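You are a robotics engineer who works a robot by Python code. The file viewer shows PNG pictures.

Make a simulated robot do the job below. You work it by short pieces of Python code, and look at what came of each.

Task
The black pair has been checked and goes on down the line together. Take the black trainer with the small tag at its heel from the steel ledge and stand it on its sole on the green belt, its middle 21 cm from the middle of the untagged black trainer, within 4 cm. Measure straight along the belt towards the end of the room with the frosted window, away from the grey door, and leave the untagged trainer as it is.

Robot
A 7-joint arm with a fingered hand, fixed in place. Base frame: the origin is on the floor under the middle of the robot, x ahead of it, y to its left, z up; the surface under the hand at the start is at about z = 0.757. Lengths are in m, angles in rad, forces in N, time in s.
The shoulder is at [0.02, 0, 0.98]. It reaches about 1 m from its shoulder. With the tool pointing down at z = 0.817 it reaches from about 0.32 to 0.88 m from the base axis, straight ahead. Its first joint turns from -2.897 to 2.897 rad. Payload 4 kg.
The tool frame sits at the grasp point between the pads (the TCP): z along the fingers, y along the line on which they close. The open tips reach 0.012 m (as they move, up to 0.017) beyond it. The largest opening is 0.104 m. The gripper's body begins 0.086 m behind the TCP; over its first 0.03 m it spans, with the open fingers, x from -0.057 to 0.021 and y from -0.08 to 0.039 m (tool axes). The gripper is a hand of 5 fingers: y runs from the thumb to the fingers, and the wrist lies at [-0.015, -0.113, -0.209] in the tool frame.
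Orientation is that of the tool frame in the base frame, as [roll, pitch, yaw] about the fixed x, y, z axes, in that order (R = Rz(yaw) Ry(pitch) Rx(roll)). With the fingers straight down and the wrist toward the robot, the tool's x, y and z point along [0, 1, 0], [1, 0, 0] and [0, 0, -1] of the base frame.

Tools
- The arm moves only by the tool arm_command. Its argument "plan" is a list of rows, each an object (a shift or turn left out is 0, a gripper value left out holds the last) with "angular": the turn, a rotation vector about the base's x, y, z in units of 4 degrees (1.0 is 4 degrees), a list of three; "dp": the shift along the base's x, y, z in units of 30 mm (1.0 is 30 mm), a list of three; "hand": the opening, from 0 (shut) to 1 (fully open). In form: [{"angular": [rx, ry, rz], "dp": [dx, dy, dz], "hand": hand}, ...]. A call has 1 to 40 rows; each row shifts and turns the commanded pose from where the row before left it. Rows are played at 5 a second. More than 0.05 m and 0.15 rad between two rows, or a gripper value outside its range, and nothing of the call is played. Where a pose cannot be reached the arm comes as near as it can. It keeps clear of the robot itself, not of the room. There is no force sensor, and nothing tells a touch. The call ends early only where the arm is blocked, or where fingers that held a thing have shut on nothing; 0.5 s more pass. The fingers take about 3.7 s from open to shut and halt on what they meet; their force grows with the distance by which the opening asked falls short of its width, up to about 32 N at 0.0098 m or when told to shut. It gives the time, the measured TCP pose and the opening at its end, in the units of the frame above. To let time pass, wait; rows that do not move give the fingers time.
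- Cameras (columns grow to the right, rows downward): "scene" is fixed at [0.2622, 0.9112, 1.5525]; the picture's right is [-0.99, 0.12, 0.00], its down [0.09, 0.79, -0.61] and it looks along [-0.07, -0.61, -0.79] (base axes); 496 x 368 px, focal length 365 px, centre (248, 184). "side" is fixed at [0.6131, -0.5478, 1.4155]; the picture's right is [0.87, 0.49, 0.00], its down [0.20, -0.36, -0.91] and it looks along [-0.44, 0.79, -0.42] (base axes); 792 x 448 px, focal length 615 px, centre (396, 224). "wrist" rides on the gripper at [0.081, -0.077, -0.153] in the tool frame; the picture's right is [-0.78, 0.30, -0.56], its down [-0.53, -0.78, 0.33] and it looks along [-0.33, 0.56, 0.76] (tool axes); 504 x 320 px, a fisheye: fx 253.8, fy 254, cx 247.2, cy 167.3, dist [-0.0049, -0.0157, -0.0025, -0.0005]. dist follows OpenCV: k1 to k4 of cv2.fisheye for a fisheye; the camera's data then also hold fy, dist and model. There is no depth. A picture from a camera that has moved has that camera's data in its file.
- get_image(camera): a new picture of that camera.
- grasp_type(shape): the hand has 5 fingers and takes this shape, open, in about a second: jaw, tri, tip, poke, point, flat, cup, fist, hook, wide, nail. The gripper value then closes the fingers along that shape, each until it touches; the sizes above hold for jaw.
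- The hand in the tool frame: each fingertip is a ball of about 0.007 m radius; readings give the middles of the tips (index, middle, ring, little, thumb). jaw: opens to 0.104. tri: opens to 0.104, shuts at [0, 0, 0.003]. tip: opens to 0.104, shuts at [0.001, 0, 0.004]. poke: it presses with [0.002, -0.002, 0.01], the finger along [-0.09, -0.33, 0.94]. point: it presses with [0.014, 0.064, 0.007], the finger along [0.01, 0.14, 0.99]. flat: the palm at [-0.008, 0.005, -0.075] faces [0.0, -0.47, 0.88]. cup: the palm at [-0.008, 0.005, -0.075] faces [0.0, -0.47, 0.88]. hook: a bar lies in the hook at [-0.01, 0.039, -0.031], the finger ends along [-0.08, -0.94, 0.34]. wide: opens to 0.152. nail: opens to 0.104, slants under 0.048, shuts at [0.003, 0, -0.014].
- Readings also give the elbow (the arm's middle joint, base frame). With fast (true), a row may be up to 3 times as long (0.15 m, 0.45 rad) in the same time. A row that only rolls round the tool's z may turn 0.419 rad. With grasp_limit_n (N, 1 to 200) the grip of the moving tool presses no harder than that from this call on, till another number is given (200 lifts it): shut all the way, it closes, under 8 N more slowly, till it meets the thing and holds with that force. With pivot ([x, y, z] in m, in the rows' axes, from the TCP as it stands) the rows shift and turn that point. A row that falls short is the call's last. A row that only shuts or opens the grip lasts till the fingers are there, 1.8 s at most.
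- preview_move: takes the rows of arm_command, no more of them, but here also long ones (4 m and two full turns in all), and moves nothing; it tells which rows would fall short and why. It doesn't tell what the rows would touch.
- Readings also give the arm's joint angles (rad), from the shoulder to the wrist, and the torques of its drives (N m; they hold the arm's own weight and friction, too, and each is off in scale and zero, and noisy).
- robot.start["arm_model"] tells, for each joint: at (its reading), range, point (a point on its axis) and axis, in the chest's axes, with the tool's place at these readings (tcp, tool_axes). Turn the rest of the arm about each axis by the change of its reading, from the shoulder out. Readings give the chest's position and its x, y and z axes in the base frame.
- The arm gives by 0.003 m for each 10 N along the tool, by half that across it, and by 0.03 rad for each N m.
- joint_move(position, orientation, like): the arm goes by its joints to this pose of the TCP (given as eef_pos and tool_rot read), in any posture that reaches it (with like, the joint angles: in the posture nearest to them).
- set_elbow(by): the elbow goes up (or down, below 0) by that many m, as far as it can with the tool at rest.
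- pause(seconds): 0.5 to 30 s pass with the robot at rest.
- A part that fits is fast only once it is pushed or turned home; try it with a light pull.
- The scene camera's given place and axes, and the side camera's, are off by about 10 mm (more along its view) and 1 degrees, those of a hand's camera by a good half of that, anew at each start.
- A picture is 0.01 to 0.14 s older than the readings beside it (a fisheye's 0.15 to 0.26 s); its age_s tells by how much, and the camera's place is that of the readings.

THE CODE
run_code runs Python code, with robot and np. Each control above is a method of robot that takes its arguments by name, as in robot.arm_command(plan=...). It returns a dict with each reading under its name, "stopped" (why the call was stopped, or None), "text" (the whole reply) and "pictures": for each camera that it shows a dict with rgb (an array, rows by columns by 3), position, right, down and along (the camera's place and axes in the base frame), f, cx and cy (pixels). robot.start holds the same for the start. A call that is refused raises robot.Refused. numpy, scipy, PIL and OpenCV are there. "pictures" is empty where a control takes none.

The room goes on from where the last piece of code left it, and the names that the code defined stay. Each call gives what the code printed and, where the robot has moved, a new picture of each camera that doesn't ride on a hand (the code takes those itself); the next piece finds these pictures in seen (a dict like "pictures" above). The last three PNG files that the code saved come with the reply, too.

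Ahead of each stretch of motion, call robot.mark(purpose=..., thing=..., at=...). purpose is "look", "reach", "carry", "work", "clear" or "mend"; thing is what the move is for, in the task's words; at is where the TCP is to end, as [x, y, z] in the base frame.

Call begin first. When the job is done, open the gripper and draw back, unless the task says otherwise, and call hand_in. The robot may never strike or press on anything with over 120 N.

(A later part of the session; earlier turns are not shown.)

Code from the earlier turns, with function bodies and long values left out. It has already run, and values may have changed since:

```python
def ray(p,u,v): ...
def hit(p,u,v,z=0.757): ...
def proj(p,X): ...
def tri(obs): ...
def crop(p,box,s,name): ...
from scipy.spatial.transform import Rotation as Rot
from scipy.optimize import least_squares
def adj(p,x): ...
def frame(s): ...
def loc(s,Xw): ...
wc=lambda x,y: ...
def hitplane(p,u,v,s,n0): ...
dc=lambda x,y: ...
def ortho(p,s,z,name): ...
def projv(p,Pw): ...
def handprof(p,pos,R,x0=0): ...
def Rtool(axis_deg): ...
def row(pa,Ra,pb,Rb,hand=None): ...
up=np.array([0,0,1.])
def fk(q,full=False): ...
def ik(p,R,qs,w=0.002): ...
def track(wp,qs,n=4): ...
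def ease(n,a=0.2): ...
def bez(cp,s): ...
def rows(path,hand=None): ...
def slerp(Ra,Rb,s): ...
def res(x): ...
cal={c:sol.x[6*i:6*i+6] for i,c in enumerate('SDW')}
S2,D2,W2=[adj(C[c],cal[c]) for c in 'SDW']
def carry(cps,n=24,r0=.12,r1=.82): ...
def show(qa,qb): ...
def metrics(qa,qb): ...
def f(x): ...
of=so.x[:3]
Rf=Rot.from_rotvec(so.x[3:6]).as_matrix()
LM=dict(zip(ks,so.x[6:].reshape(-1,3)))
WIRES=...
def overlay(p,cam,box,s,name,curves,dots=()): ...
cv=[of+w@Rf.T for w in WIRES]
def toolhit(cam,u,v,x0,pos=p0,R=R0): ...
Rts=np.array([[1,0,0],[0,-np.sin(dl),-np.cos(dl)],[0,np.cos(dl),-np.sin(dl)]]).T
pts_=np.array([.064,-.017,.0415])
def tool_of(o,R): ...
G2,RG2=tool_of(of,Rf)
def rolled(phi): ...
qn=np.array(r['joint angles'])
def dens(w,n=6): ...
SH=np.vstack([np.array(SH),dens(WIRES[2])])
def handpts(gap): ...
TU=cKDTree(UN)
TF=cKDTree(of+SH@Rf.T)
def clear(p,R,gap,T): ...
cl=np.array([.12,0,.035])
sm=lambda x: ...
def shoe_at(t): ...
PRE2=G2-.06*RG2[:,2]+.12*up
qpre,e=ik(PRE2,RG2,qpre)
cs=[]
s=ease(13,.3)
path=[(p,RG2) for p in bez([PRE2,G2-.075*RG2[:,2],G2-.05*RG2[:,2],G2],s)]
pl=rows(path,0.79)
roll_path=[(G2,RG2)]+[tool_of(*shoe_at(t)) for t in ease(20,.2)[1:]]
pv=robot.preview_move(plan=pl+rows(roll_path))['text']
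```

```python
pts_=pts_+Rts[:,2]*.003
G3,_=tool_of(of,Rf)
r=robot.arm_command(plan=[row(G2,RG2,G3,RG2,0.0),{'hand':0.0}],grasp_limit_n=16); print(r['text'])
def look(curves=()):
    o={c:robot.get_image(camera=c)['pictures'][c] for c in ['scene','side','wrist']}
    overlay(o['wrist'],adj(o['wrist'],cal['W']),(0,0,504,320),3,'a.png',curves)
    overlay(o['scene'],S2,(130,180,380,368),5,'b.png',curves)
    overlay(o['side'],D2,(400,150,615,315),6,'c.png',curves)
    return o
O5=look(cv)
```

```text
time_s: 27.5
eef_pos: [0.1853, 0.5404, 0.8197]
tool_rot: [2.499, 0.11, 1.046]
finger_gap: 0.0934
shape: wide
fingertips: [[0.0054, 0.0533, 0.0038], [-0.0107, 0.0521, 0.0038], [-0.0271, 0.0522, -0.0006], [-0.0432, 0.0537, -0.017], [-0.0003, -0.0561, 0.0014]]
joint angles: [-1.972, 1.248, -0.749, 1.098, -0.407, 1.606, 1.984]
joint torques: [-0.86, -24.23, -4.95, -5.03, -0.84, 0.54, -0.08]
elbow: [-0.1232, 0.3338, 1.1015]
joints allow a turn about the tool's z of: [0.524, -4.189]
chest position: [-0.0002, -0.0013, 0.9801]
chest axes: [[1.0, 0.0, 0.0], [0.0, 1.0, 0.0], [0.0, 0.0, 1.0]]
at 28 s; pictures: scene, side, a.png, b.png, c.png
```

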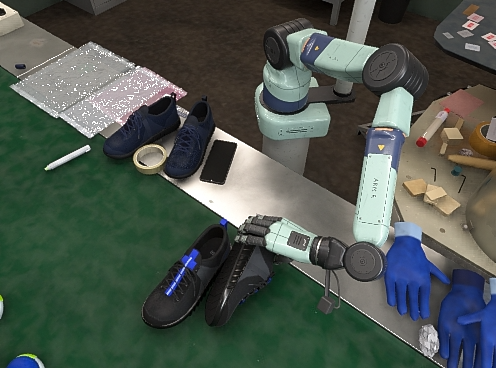

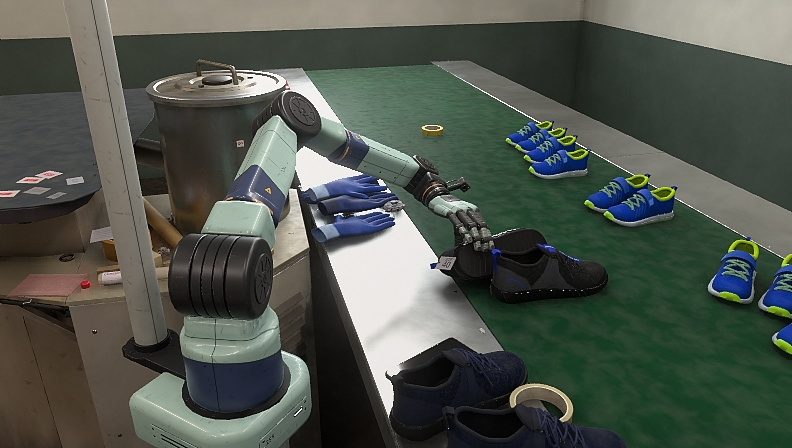

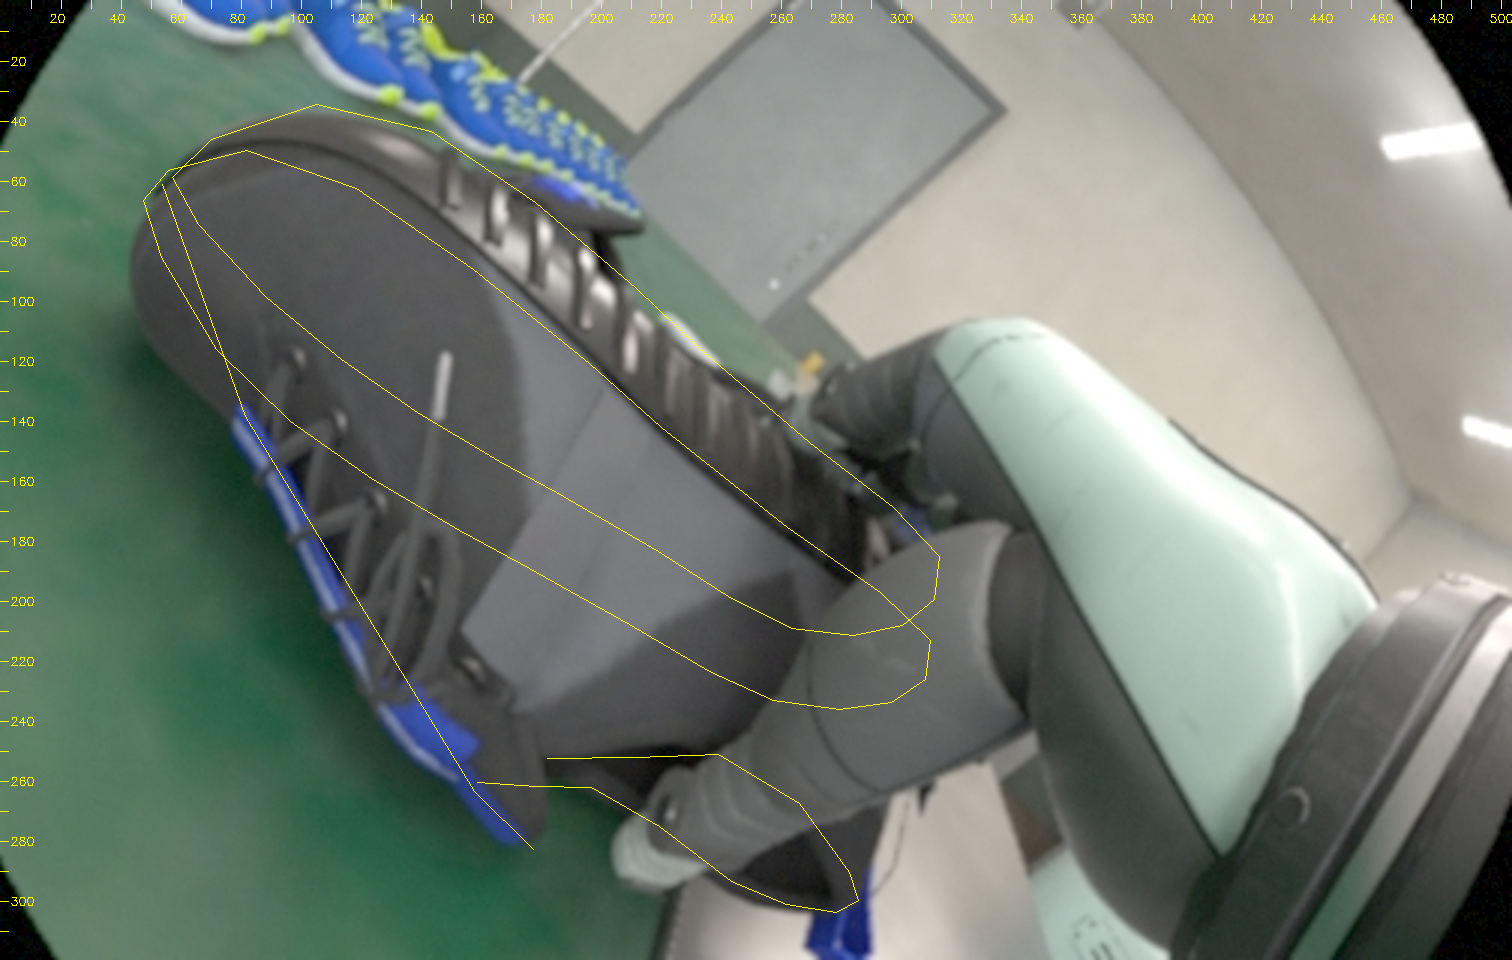

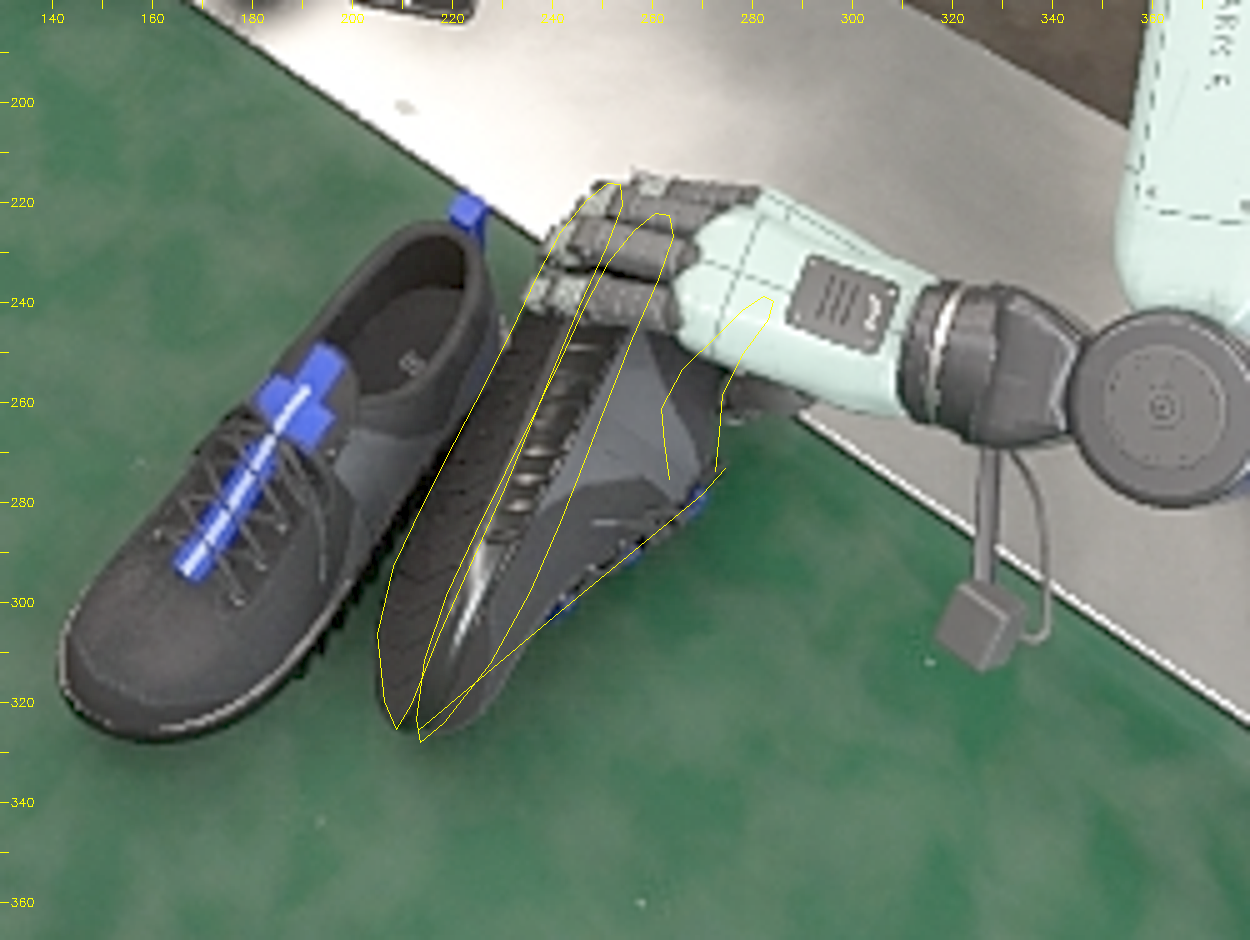

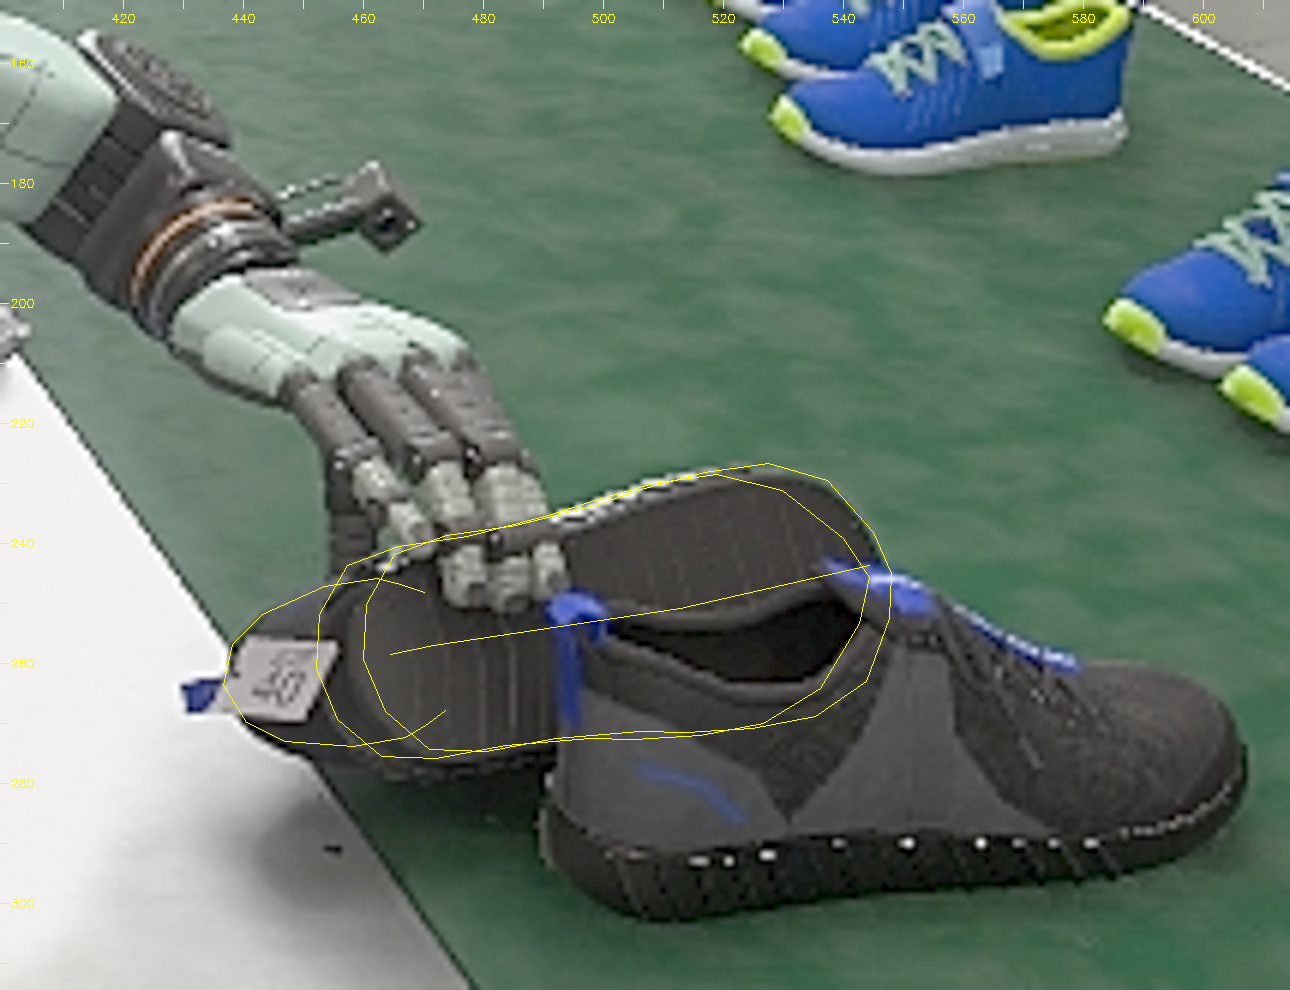

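```python
r=robot.pause(seconds=0.5); print(r['text'])
O5=look(cv)
```

```text
time_s: 28.0
eef_pos: [0.1855, 0.5402, 0.82]
tool_rot: [2.499, 0.11, 1.046]
finger_gap: 0.0965
shape: wide
fingertips: [[0.0062, 0.055, 0.0042], [-0.0107, 0.0468, 0.004], [-0.0277, 0.0475, -0.0003], [-0.0417, 0.049, -0.0149], [-0.0002, -0.0533, 0.0039]]
joint angles: [-1.972, 1.248, -0.749, 1.1, -0.407, 1.606, 1.984]
joint torques: [-1.74, -24.18, -4.55, -5.26, -0.72, 0.28, -0.05]
elbow: [-0.1232, 0.3338, 1.1015]
chest position: [-0.0002, -0.0014, 0.9801]
chest axes: [[1.0, 0.0, 0.0], [0.0, 1.0, 0.0001], [0.0, -0.0001, 1.0]]
at 28 s; pictures: scene, side, a.png, b.png, c.png
```

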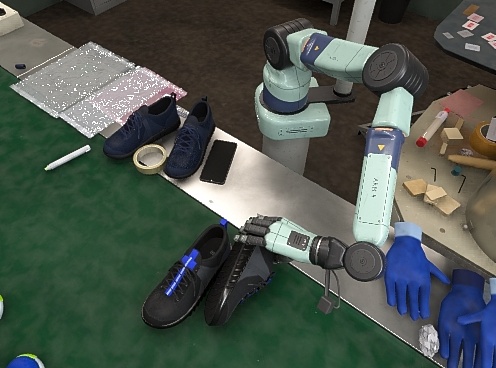

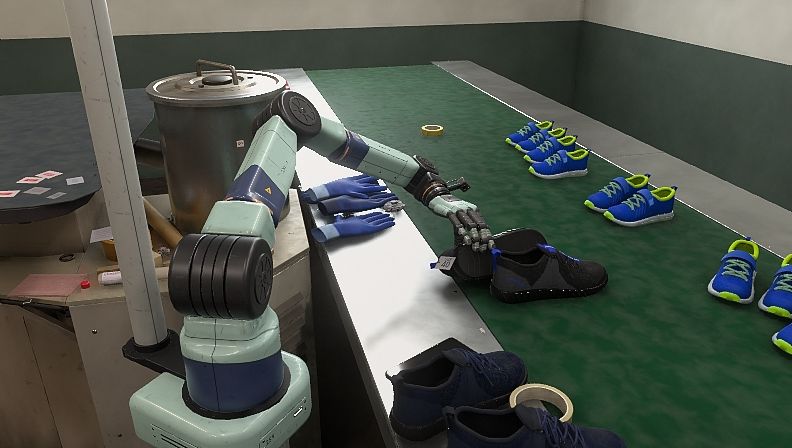

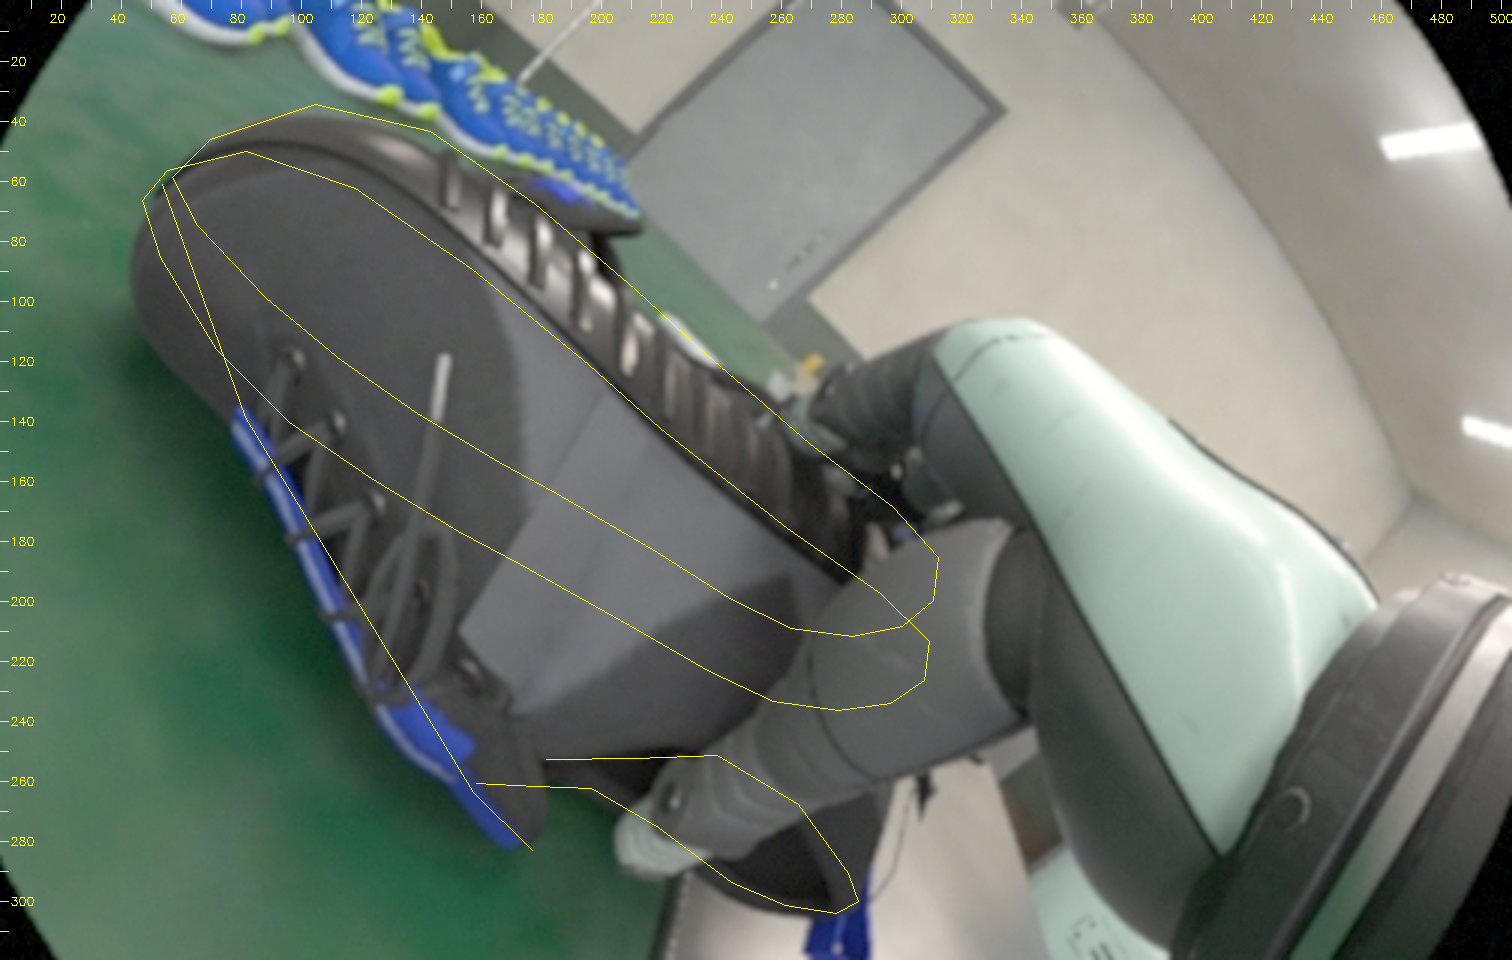

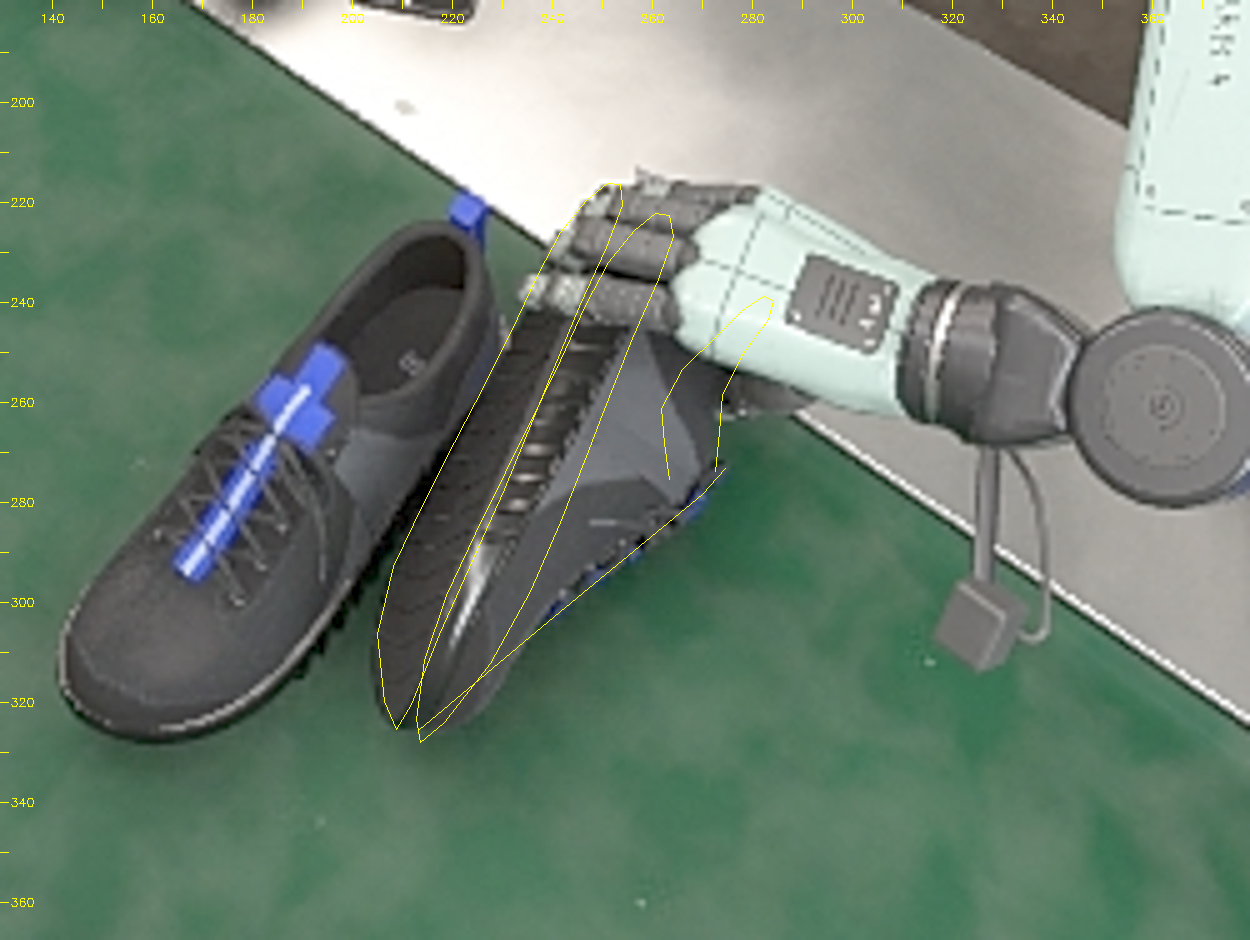

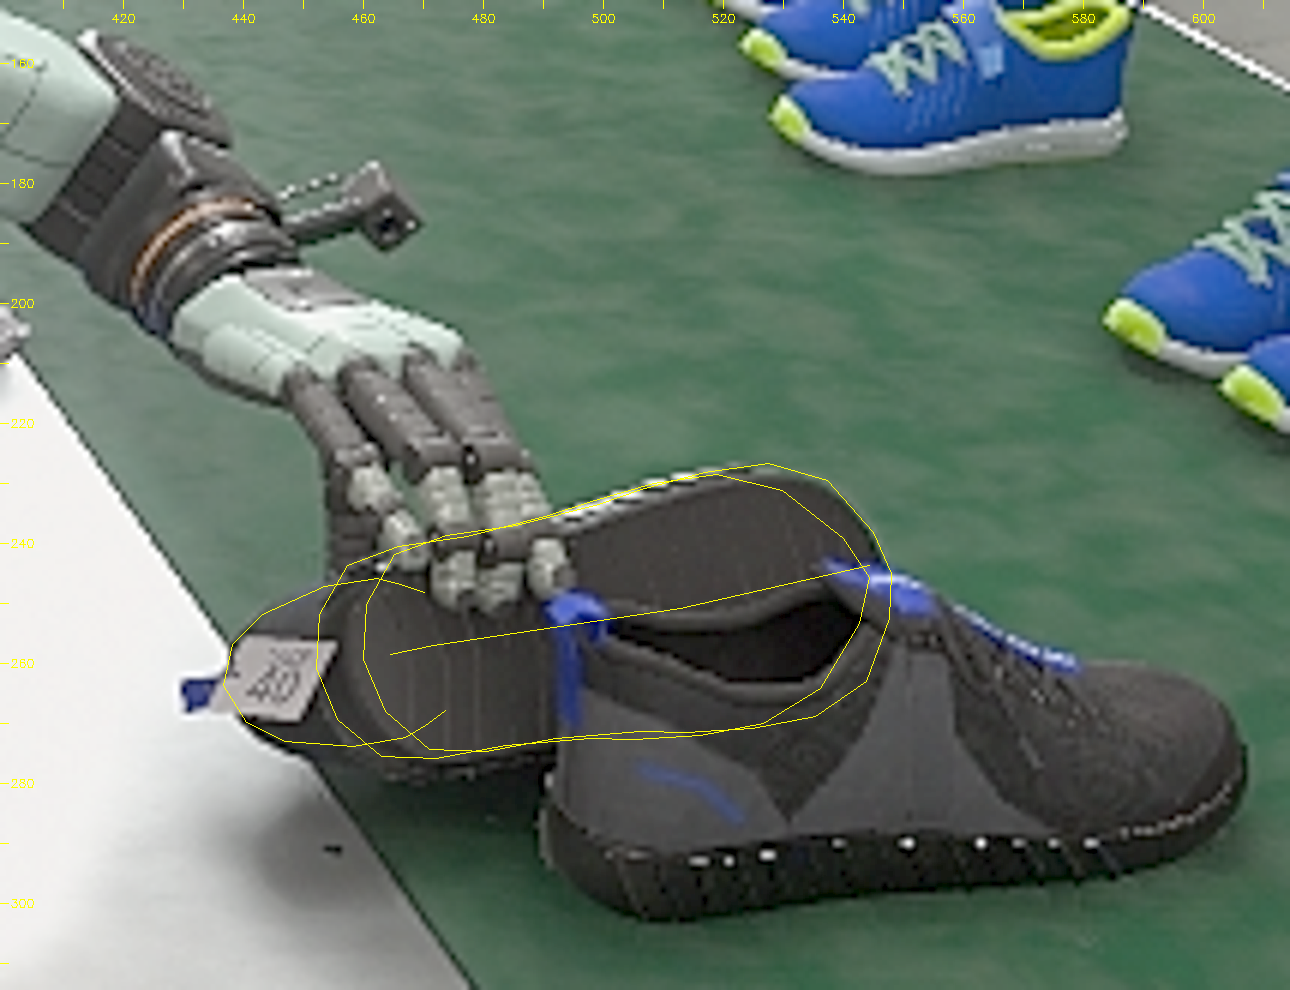

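```python
pE,RtE=tool_of(*shoe_at(1.0))
robot.mark(purpose='mend',thing='black trainer with the small tag at its heel',at=pE.tolist())
tA=0.55
pathA=[(G3,RG2)]+[tool_of(*shoe_at(t*tA)) for t in ease(12,.25)[1:]]
plA=rows(pathA); print(max(np.linalg.norm(x['angular']) for x in plA)*np.radians(4))
r=robot.arm_command(plan=plA); print(r['text'])
o,R=shoe_at(tA); O6=look([o+w@R.T for w in WIRES])
```

```text
0.14904899294206053
time_s: 31.0
eef_pos: [0.1383, 0.6265, 0.833]
tool_rot: [-2.887, -0.032, 0.914]
finger_gap: 0.0873
shape: wide
fingertips: [[0.0061, 0.0512, 0.0049], [-0.0109, 0.0441, 0.0032], [-0.0272, 0.0447, -0.0004], [-0.0417, 0.0456, -0.0143], [-0.0003, -0.045, 0.004]]
joint angles: [-1.742, 0.96, -0.525, 1.08, 0.063, 1.333, 2.03]
joint torques: [-0.33, -25.21, -3.3, -8.46, -0.44, -0.21, -0.11]
elbow: [-0.0343, 0.3089, 1.1968]
joints allow a turn about the tool's z of: [1.222, -5.236]
chest position: [-0.0002, -0.0013, 0.9801]
chest axes: [[1.0, 0.0, 0.0], [0.0, 1.0, 0.0], [0.0, 0.0, 1.0]]
at 31 s; pictures: scene, side, a.png, b.png, c.png
```

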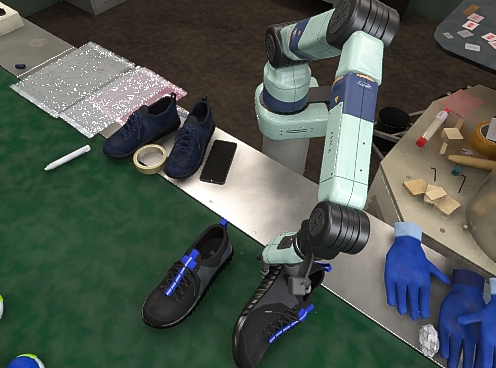

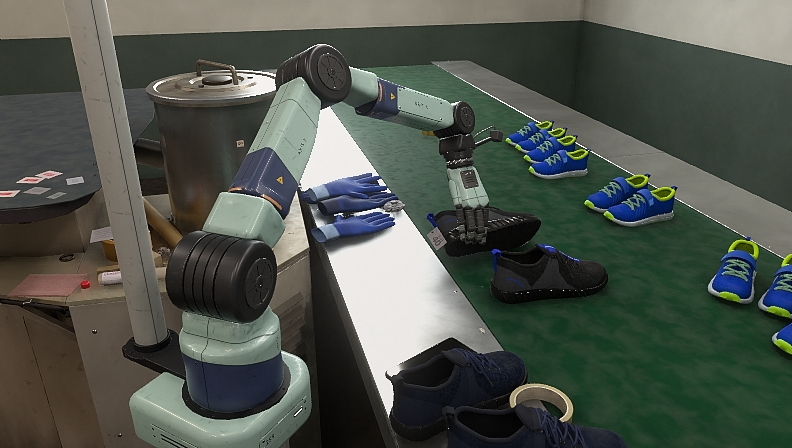

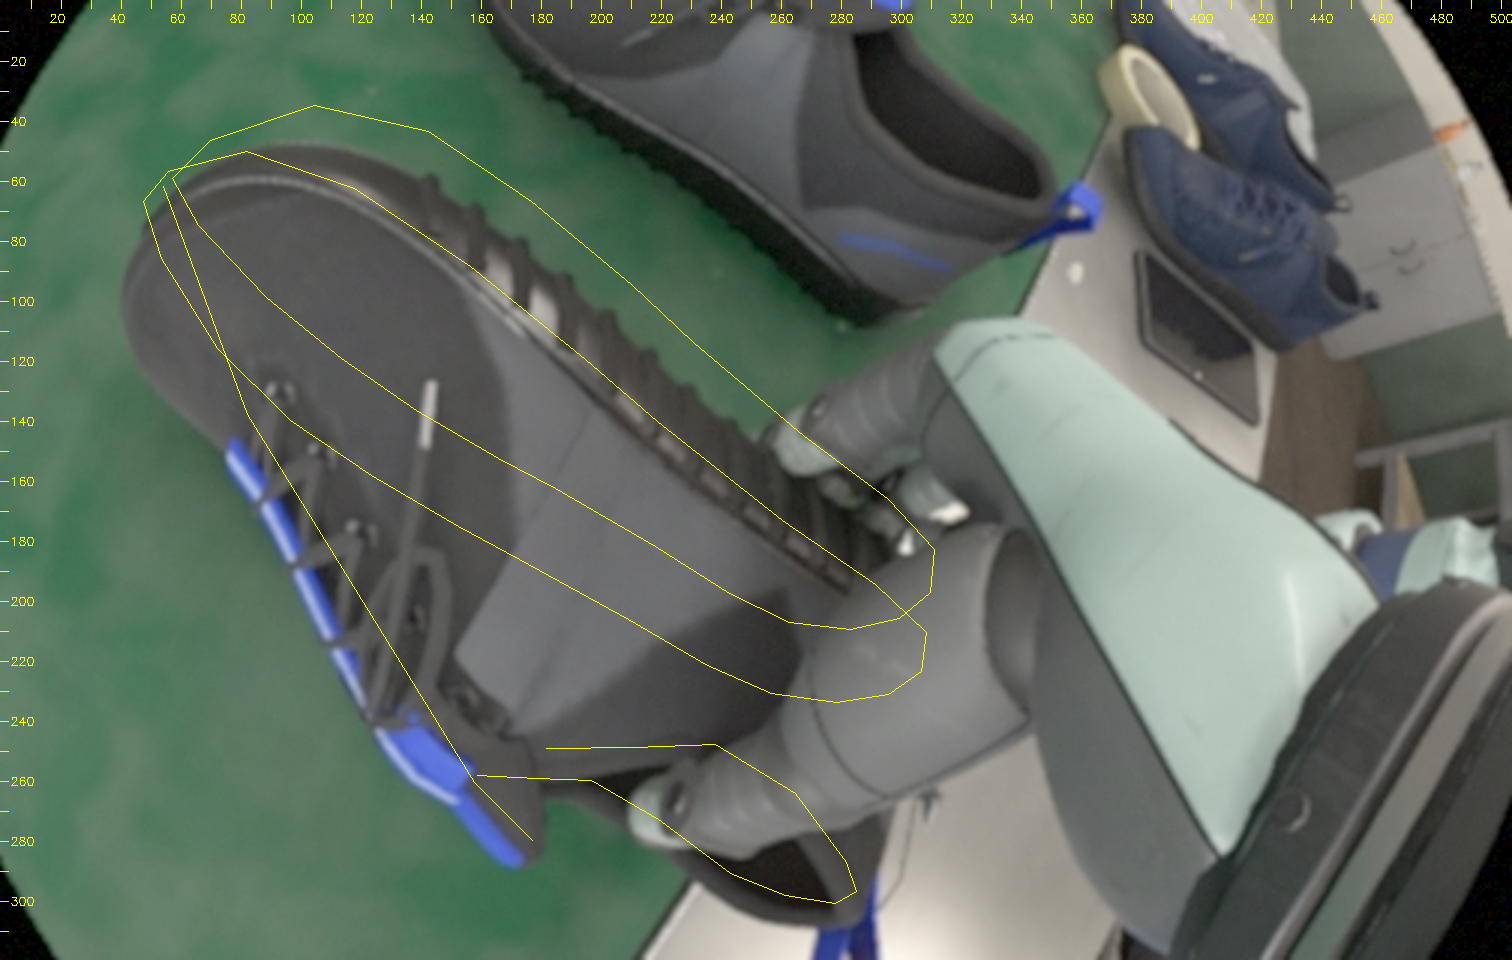

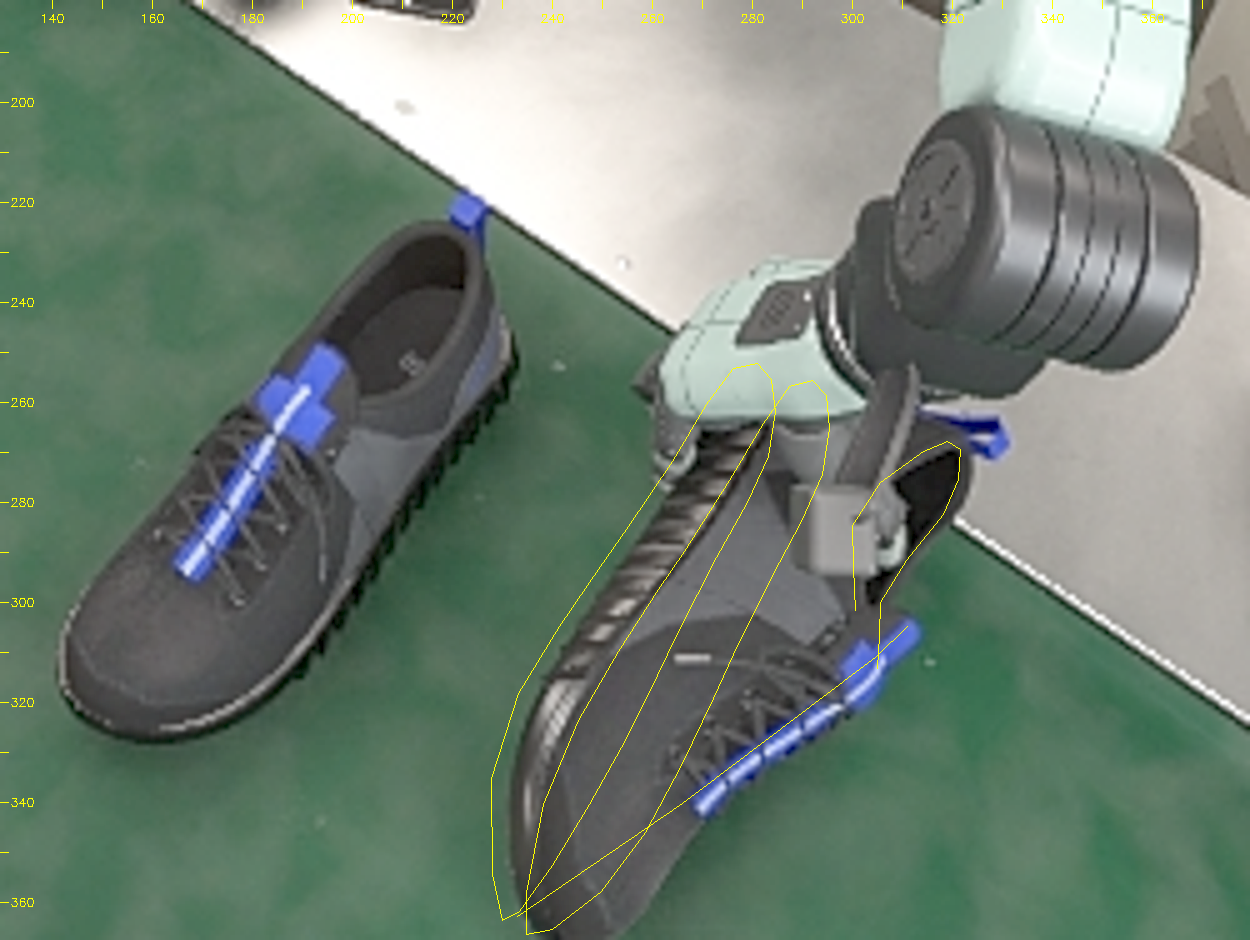

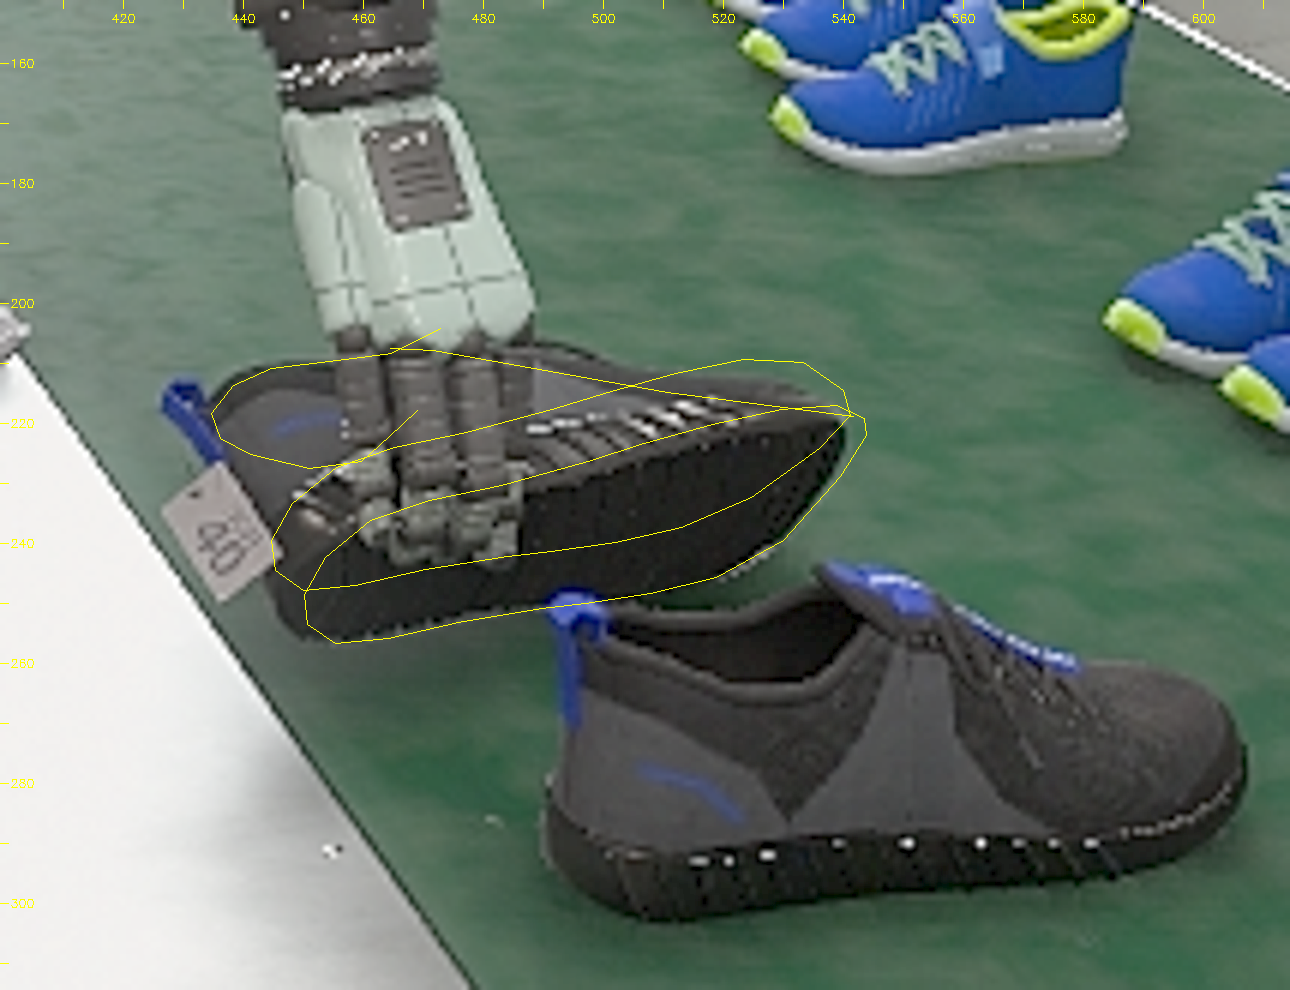

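```python
def fitpose(obs,o,R):
    def f(x):
        Rr=Rot.from_rotvec(x[3:]).as_matrix()
        return np.concatenate([(proj(c,x[:3]+Rr@LM[k])-[u,v])/(3 if c.get('model') else 1) for k,c,u,v in obs])
    s=least_squares(f,np.r_[o,Rot.from_matrix(R).as_rotvec()]); return s.x[:3],Rot.from_rotvec(s.x[3:]).as_matrix(),s.cost
W6=adj(O6['wrist'],cal['W'])
o6,R6,c=fitpose([('tab',S2,329.9,268.1),('tong',S2,311.9,304.5),('end',S2,269.5,341.5),('end',W6,76.2,148.5),('tong',W6,173.2,286.8),('w',W6,152.2,266.8),('V',W6,261.5,195.5),('pf',W6,156.2,99.5),('tab',D2,429.8,214.5)],o,R)
print(c,o6-o,Rot.from_matrix(R6).as_euler('xyz',degrees=True),Rot.from_matrix(R).as_euler('xyz',degrees=True),(o6+SH@R6.T)[:,2].min())
pc_,Rc_=pathA[-1]
pin=R6.T@(np.array(r['eef_pos'])-o6); Rin=R6.T@Rot.from_euler('xyz',r['tool_rot']).as_matrix(); print(pin,pts_)
tl=pin+np.array(r['fingertips'])@Rin.T; print('tips in shoe',tl)
oE_,RE_=shoe_at(1.0); print('tips at end',oE_+tl@RE_.T, clear(oE_+RE_@pin,RE_@Rin,.08,TU))
```

```text
3.8338882404367083 [-0.0055  0.0038 -0.0053] [-64.8088  -1.0951  53.1479] [-69.2031  -1.6884  52.6135] 0.7594358083237838
[ 0.0634 -0.0192  0.0387] [ 0.064  -0.014   0.0412]
tips in shoe [[ 0.0691 -0.0239 -0.0125]
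 [ 0.0521 -0.024  -0.0051]
 [ 0.0358 -0.0273 -0.0049]
 [ 0.021  -0.0409 -0.0032]
 [ 0.0636 -0.0069  0.0822]]
tips at end [[0.1706 0.6696 0.7769]
 [0.156  0.6599 0.7828]
 [0.1465 0.6462 0.7841]
 [0.1439 0.6278 0.7917]
 [0.1218 0.7066 0.8514]] (np.float64(0.093), np.float64(0.014))
at 31 s; pictures: none, as the robot has not moved
```

```python
oF,RF=rolled(25); cF=oF+RF@cl; c6=o6+R6@cl
Ea=Rot.from_matrix(R6).as_euler('xyz'); Eb=Rot.from_matrix(RF).as_euler('xyz')
def shoeB(t):
    R=Rot.from_euler('xyz',Ea+(Eb-Ea)*t).as_matrix(); u=1-(1-t)**1.6; o=c6+(cF-c6)*u-R@cl
    o[2]+=.7575+.002*(1-t)+.004*np.sin(np.pi*t)-(o+SH@R.T)[:,2].min(); return o,R
pathB=[pathA[-1]]+[(o+R@pin,R@Rin) for o,R in [shoeB(t) for t in ease(11,.3)[1:]]]
print(clear(*pathB[-1],.08,TU),max(np.linalg.norm(x['angular']) for x in rows(pathB))*np.radians(4))
robot.mark(purpose='mend',thing='black trainer with the small tag at its heel',at=pathB[-1][0].tolist())
r=robot.arm_command(plan=rows(pathB)); print(r['text'])
o,R=shoeB(1.); O7=look([o+w@R.T for w in WIRES])
```

```text
(np.float64(0.085), np.float64(0.009)) 0.0913663596370727
time_s: 33.6
eef_pos: [0.1477, 0.6822, 0.8181]
tool_rot: [-2.191, -0.031, 0.773]
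finger_gap: 0.0868
shape: wide
fingertips: [[0.0058, 0.0518, 0.0049], [-0.0109, 0.0441, 0.0032], [-0.0272, 0.0447, -0.0004], [-0.0417, 0.0456, -0.0143], [-0.0002, -0.0451, 0.0044]]
joint angles: [-1.393, 0.888, -0.216, 1.222, 0.532, 0.932, 1.763]
joint torques: [-0.23, -25.08, -0.75, -8.47, 0.45, -0.28, -0.14]
elbow: [0.0715, 0.2899, 1.2193]
joints allow a turn about the tool's z of: [1.571, -2.269]
chest position: [-0.0002, -0.0013, 0.9801]
chest axes: [[1.0, 0.0, 0.0], [0.0, 1.0, 0.0], [0.0, 0.0, 1.0]]
at 34 s; pictures: scene, side, a.png, b.png, c.png
```

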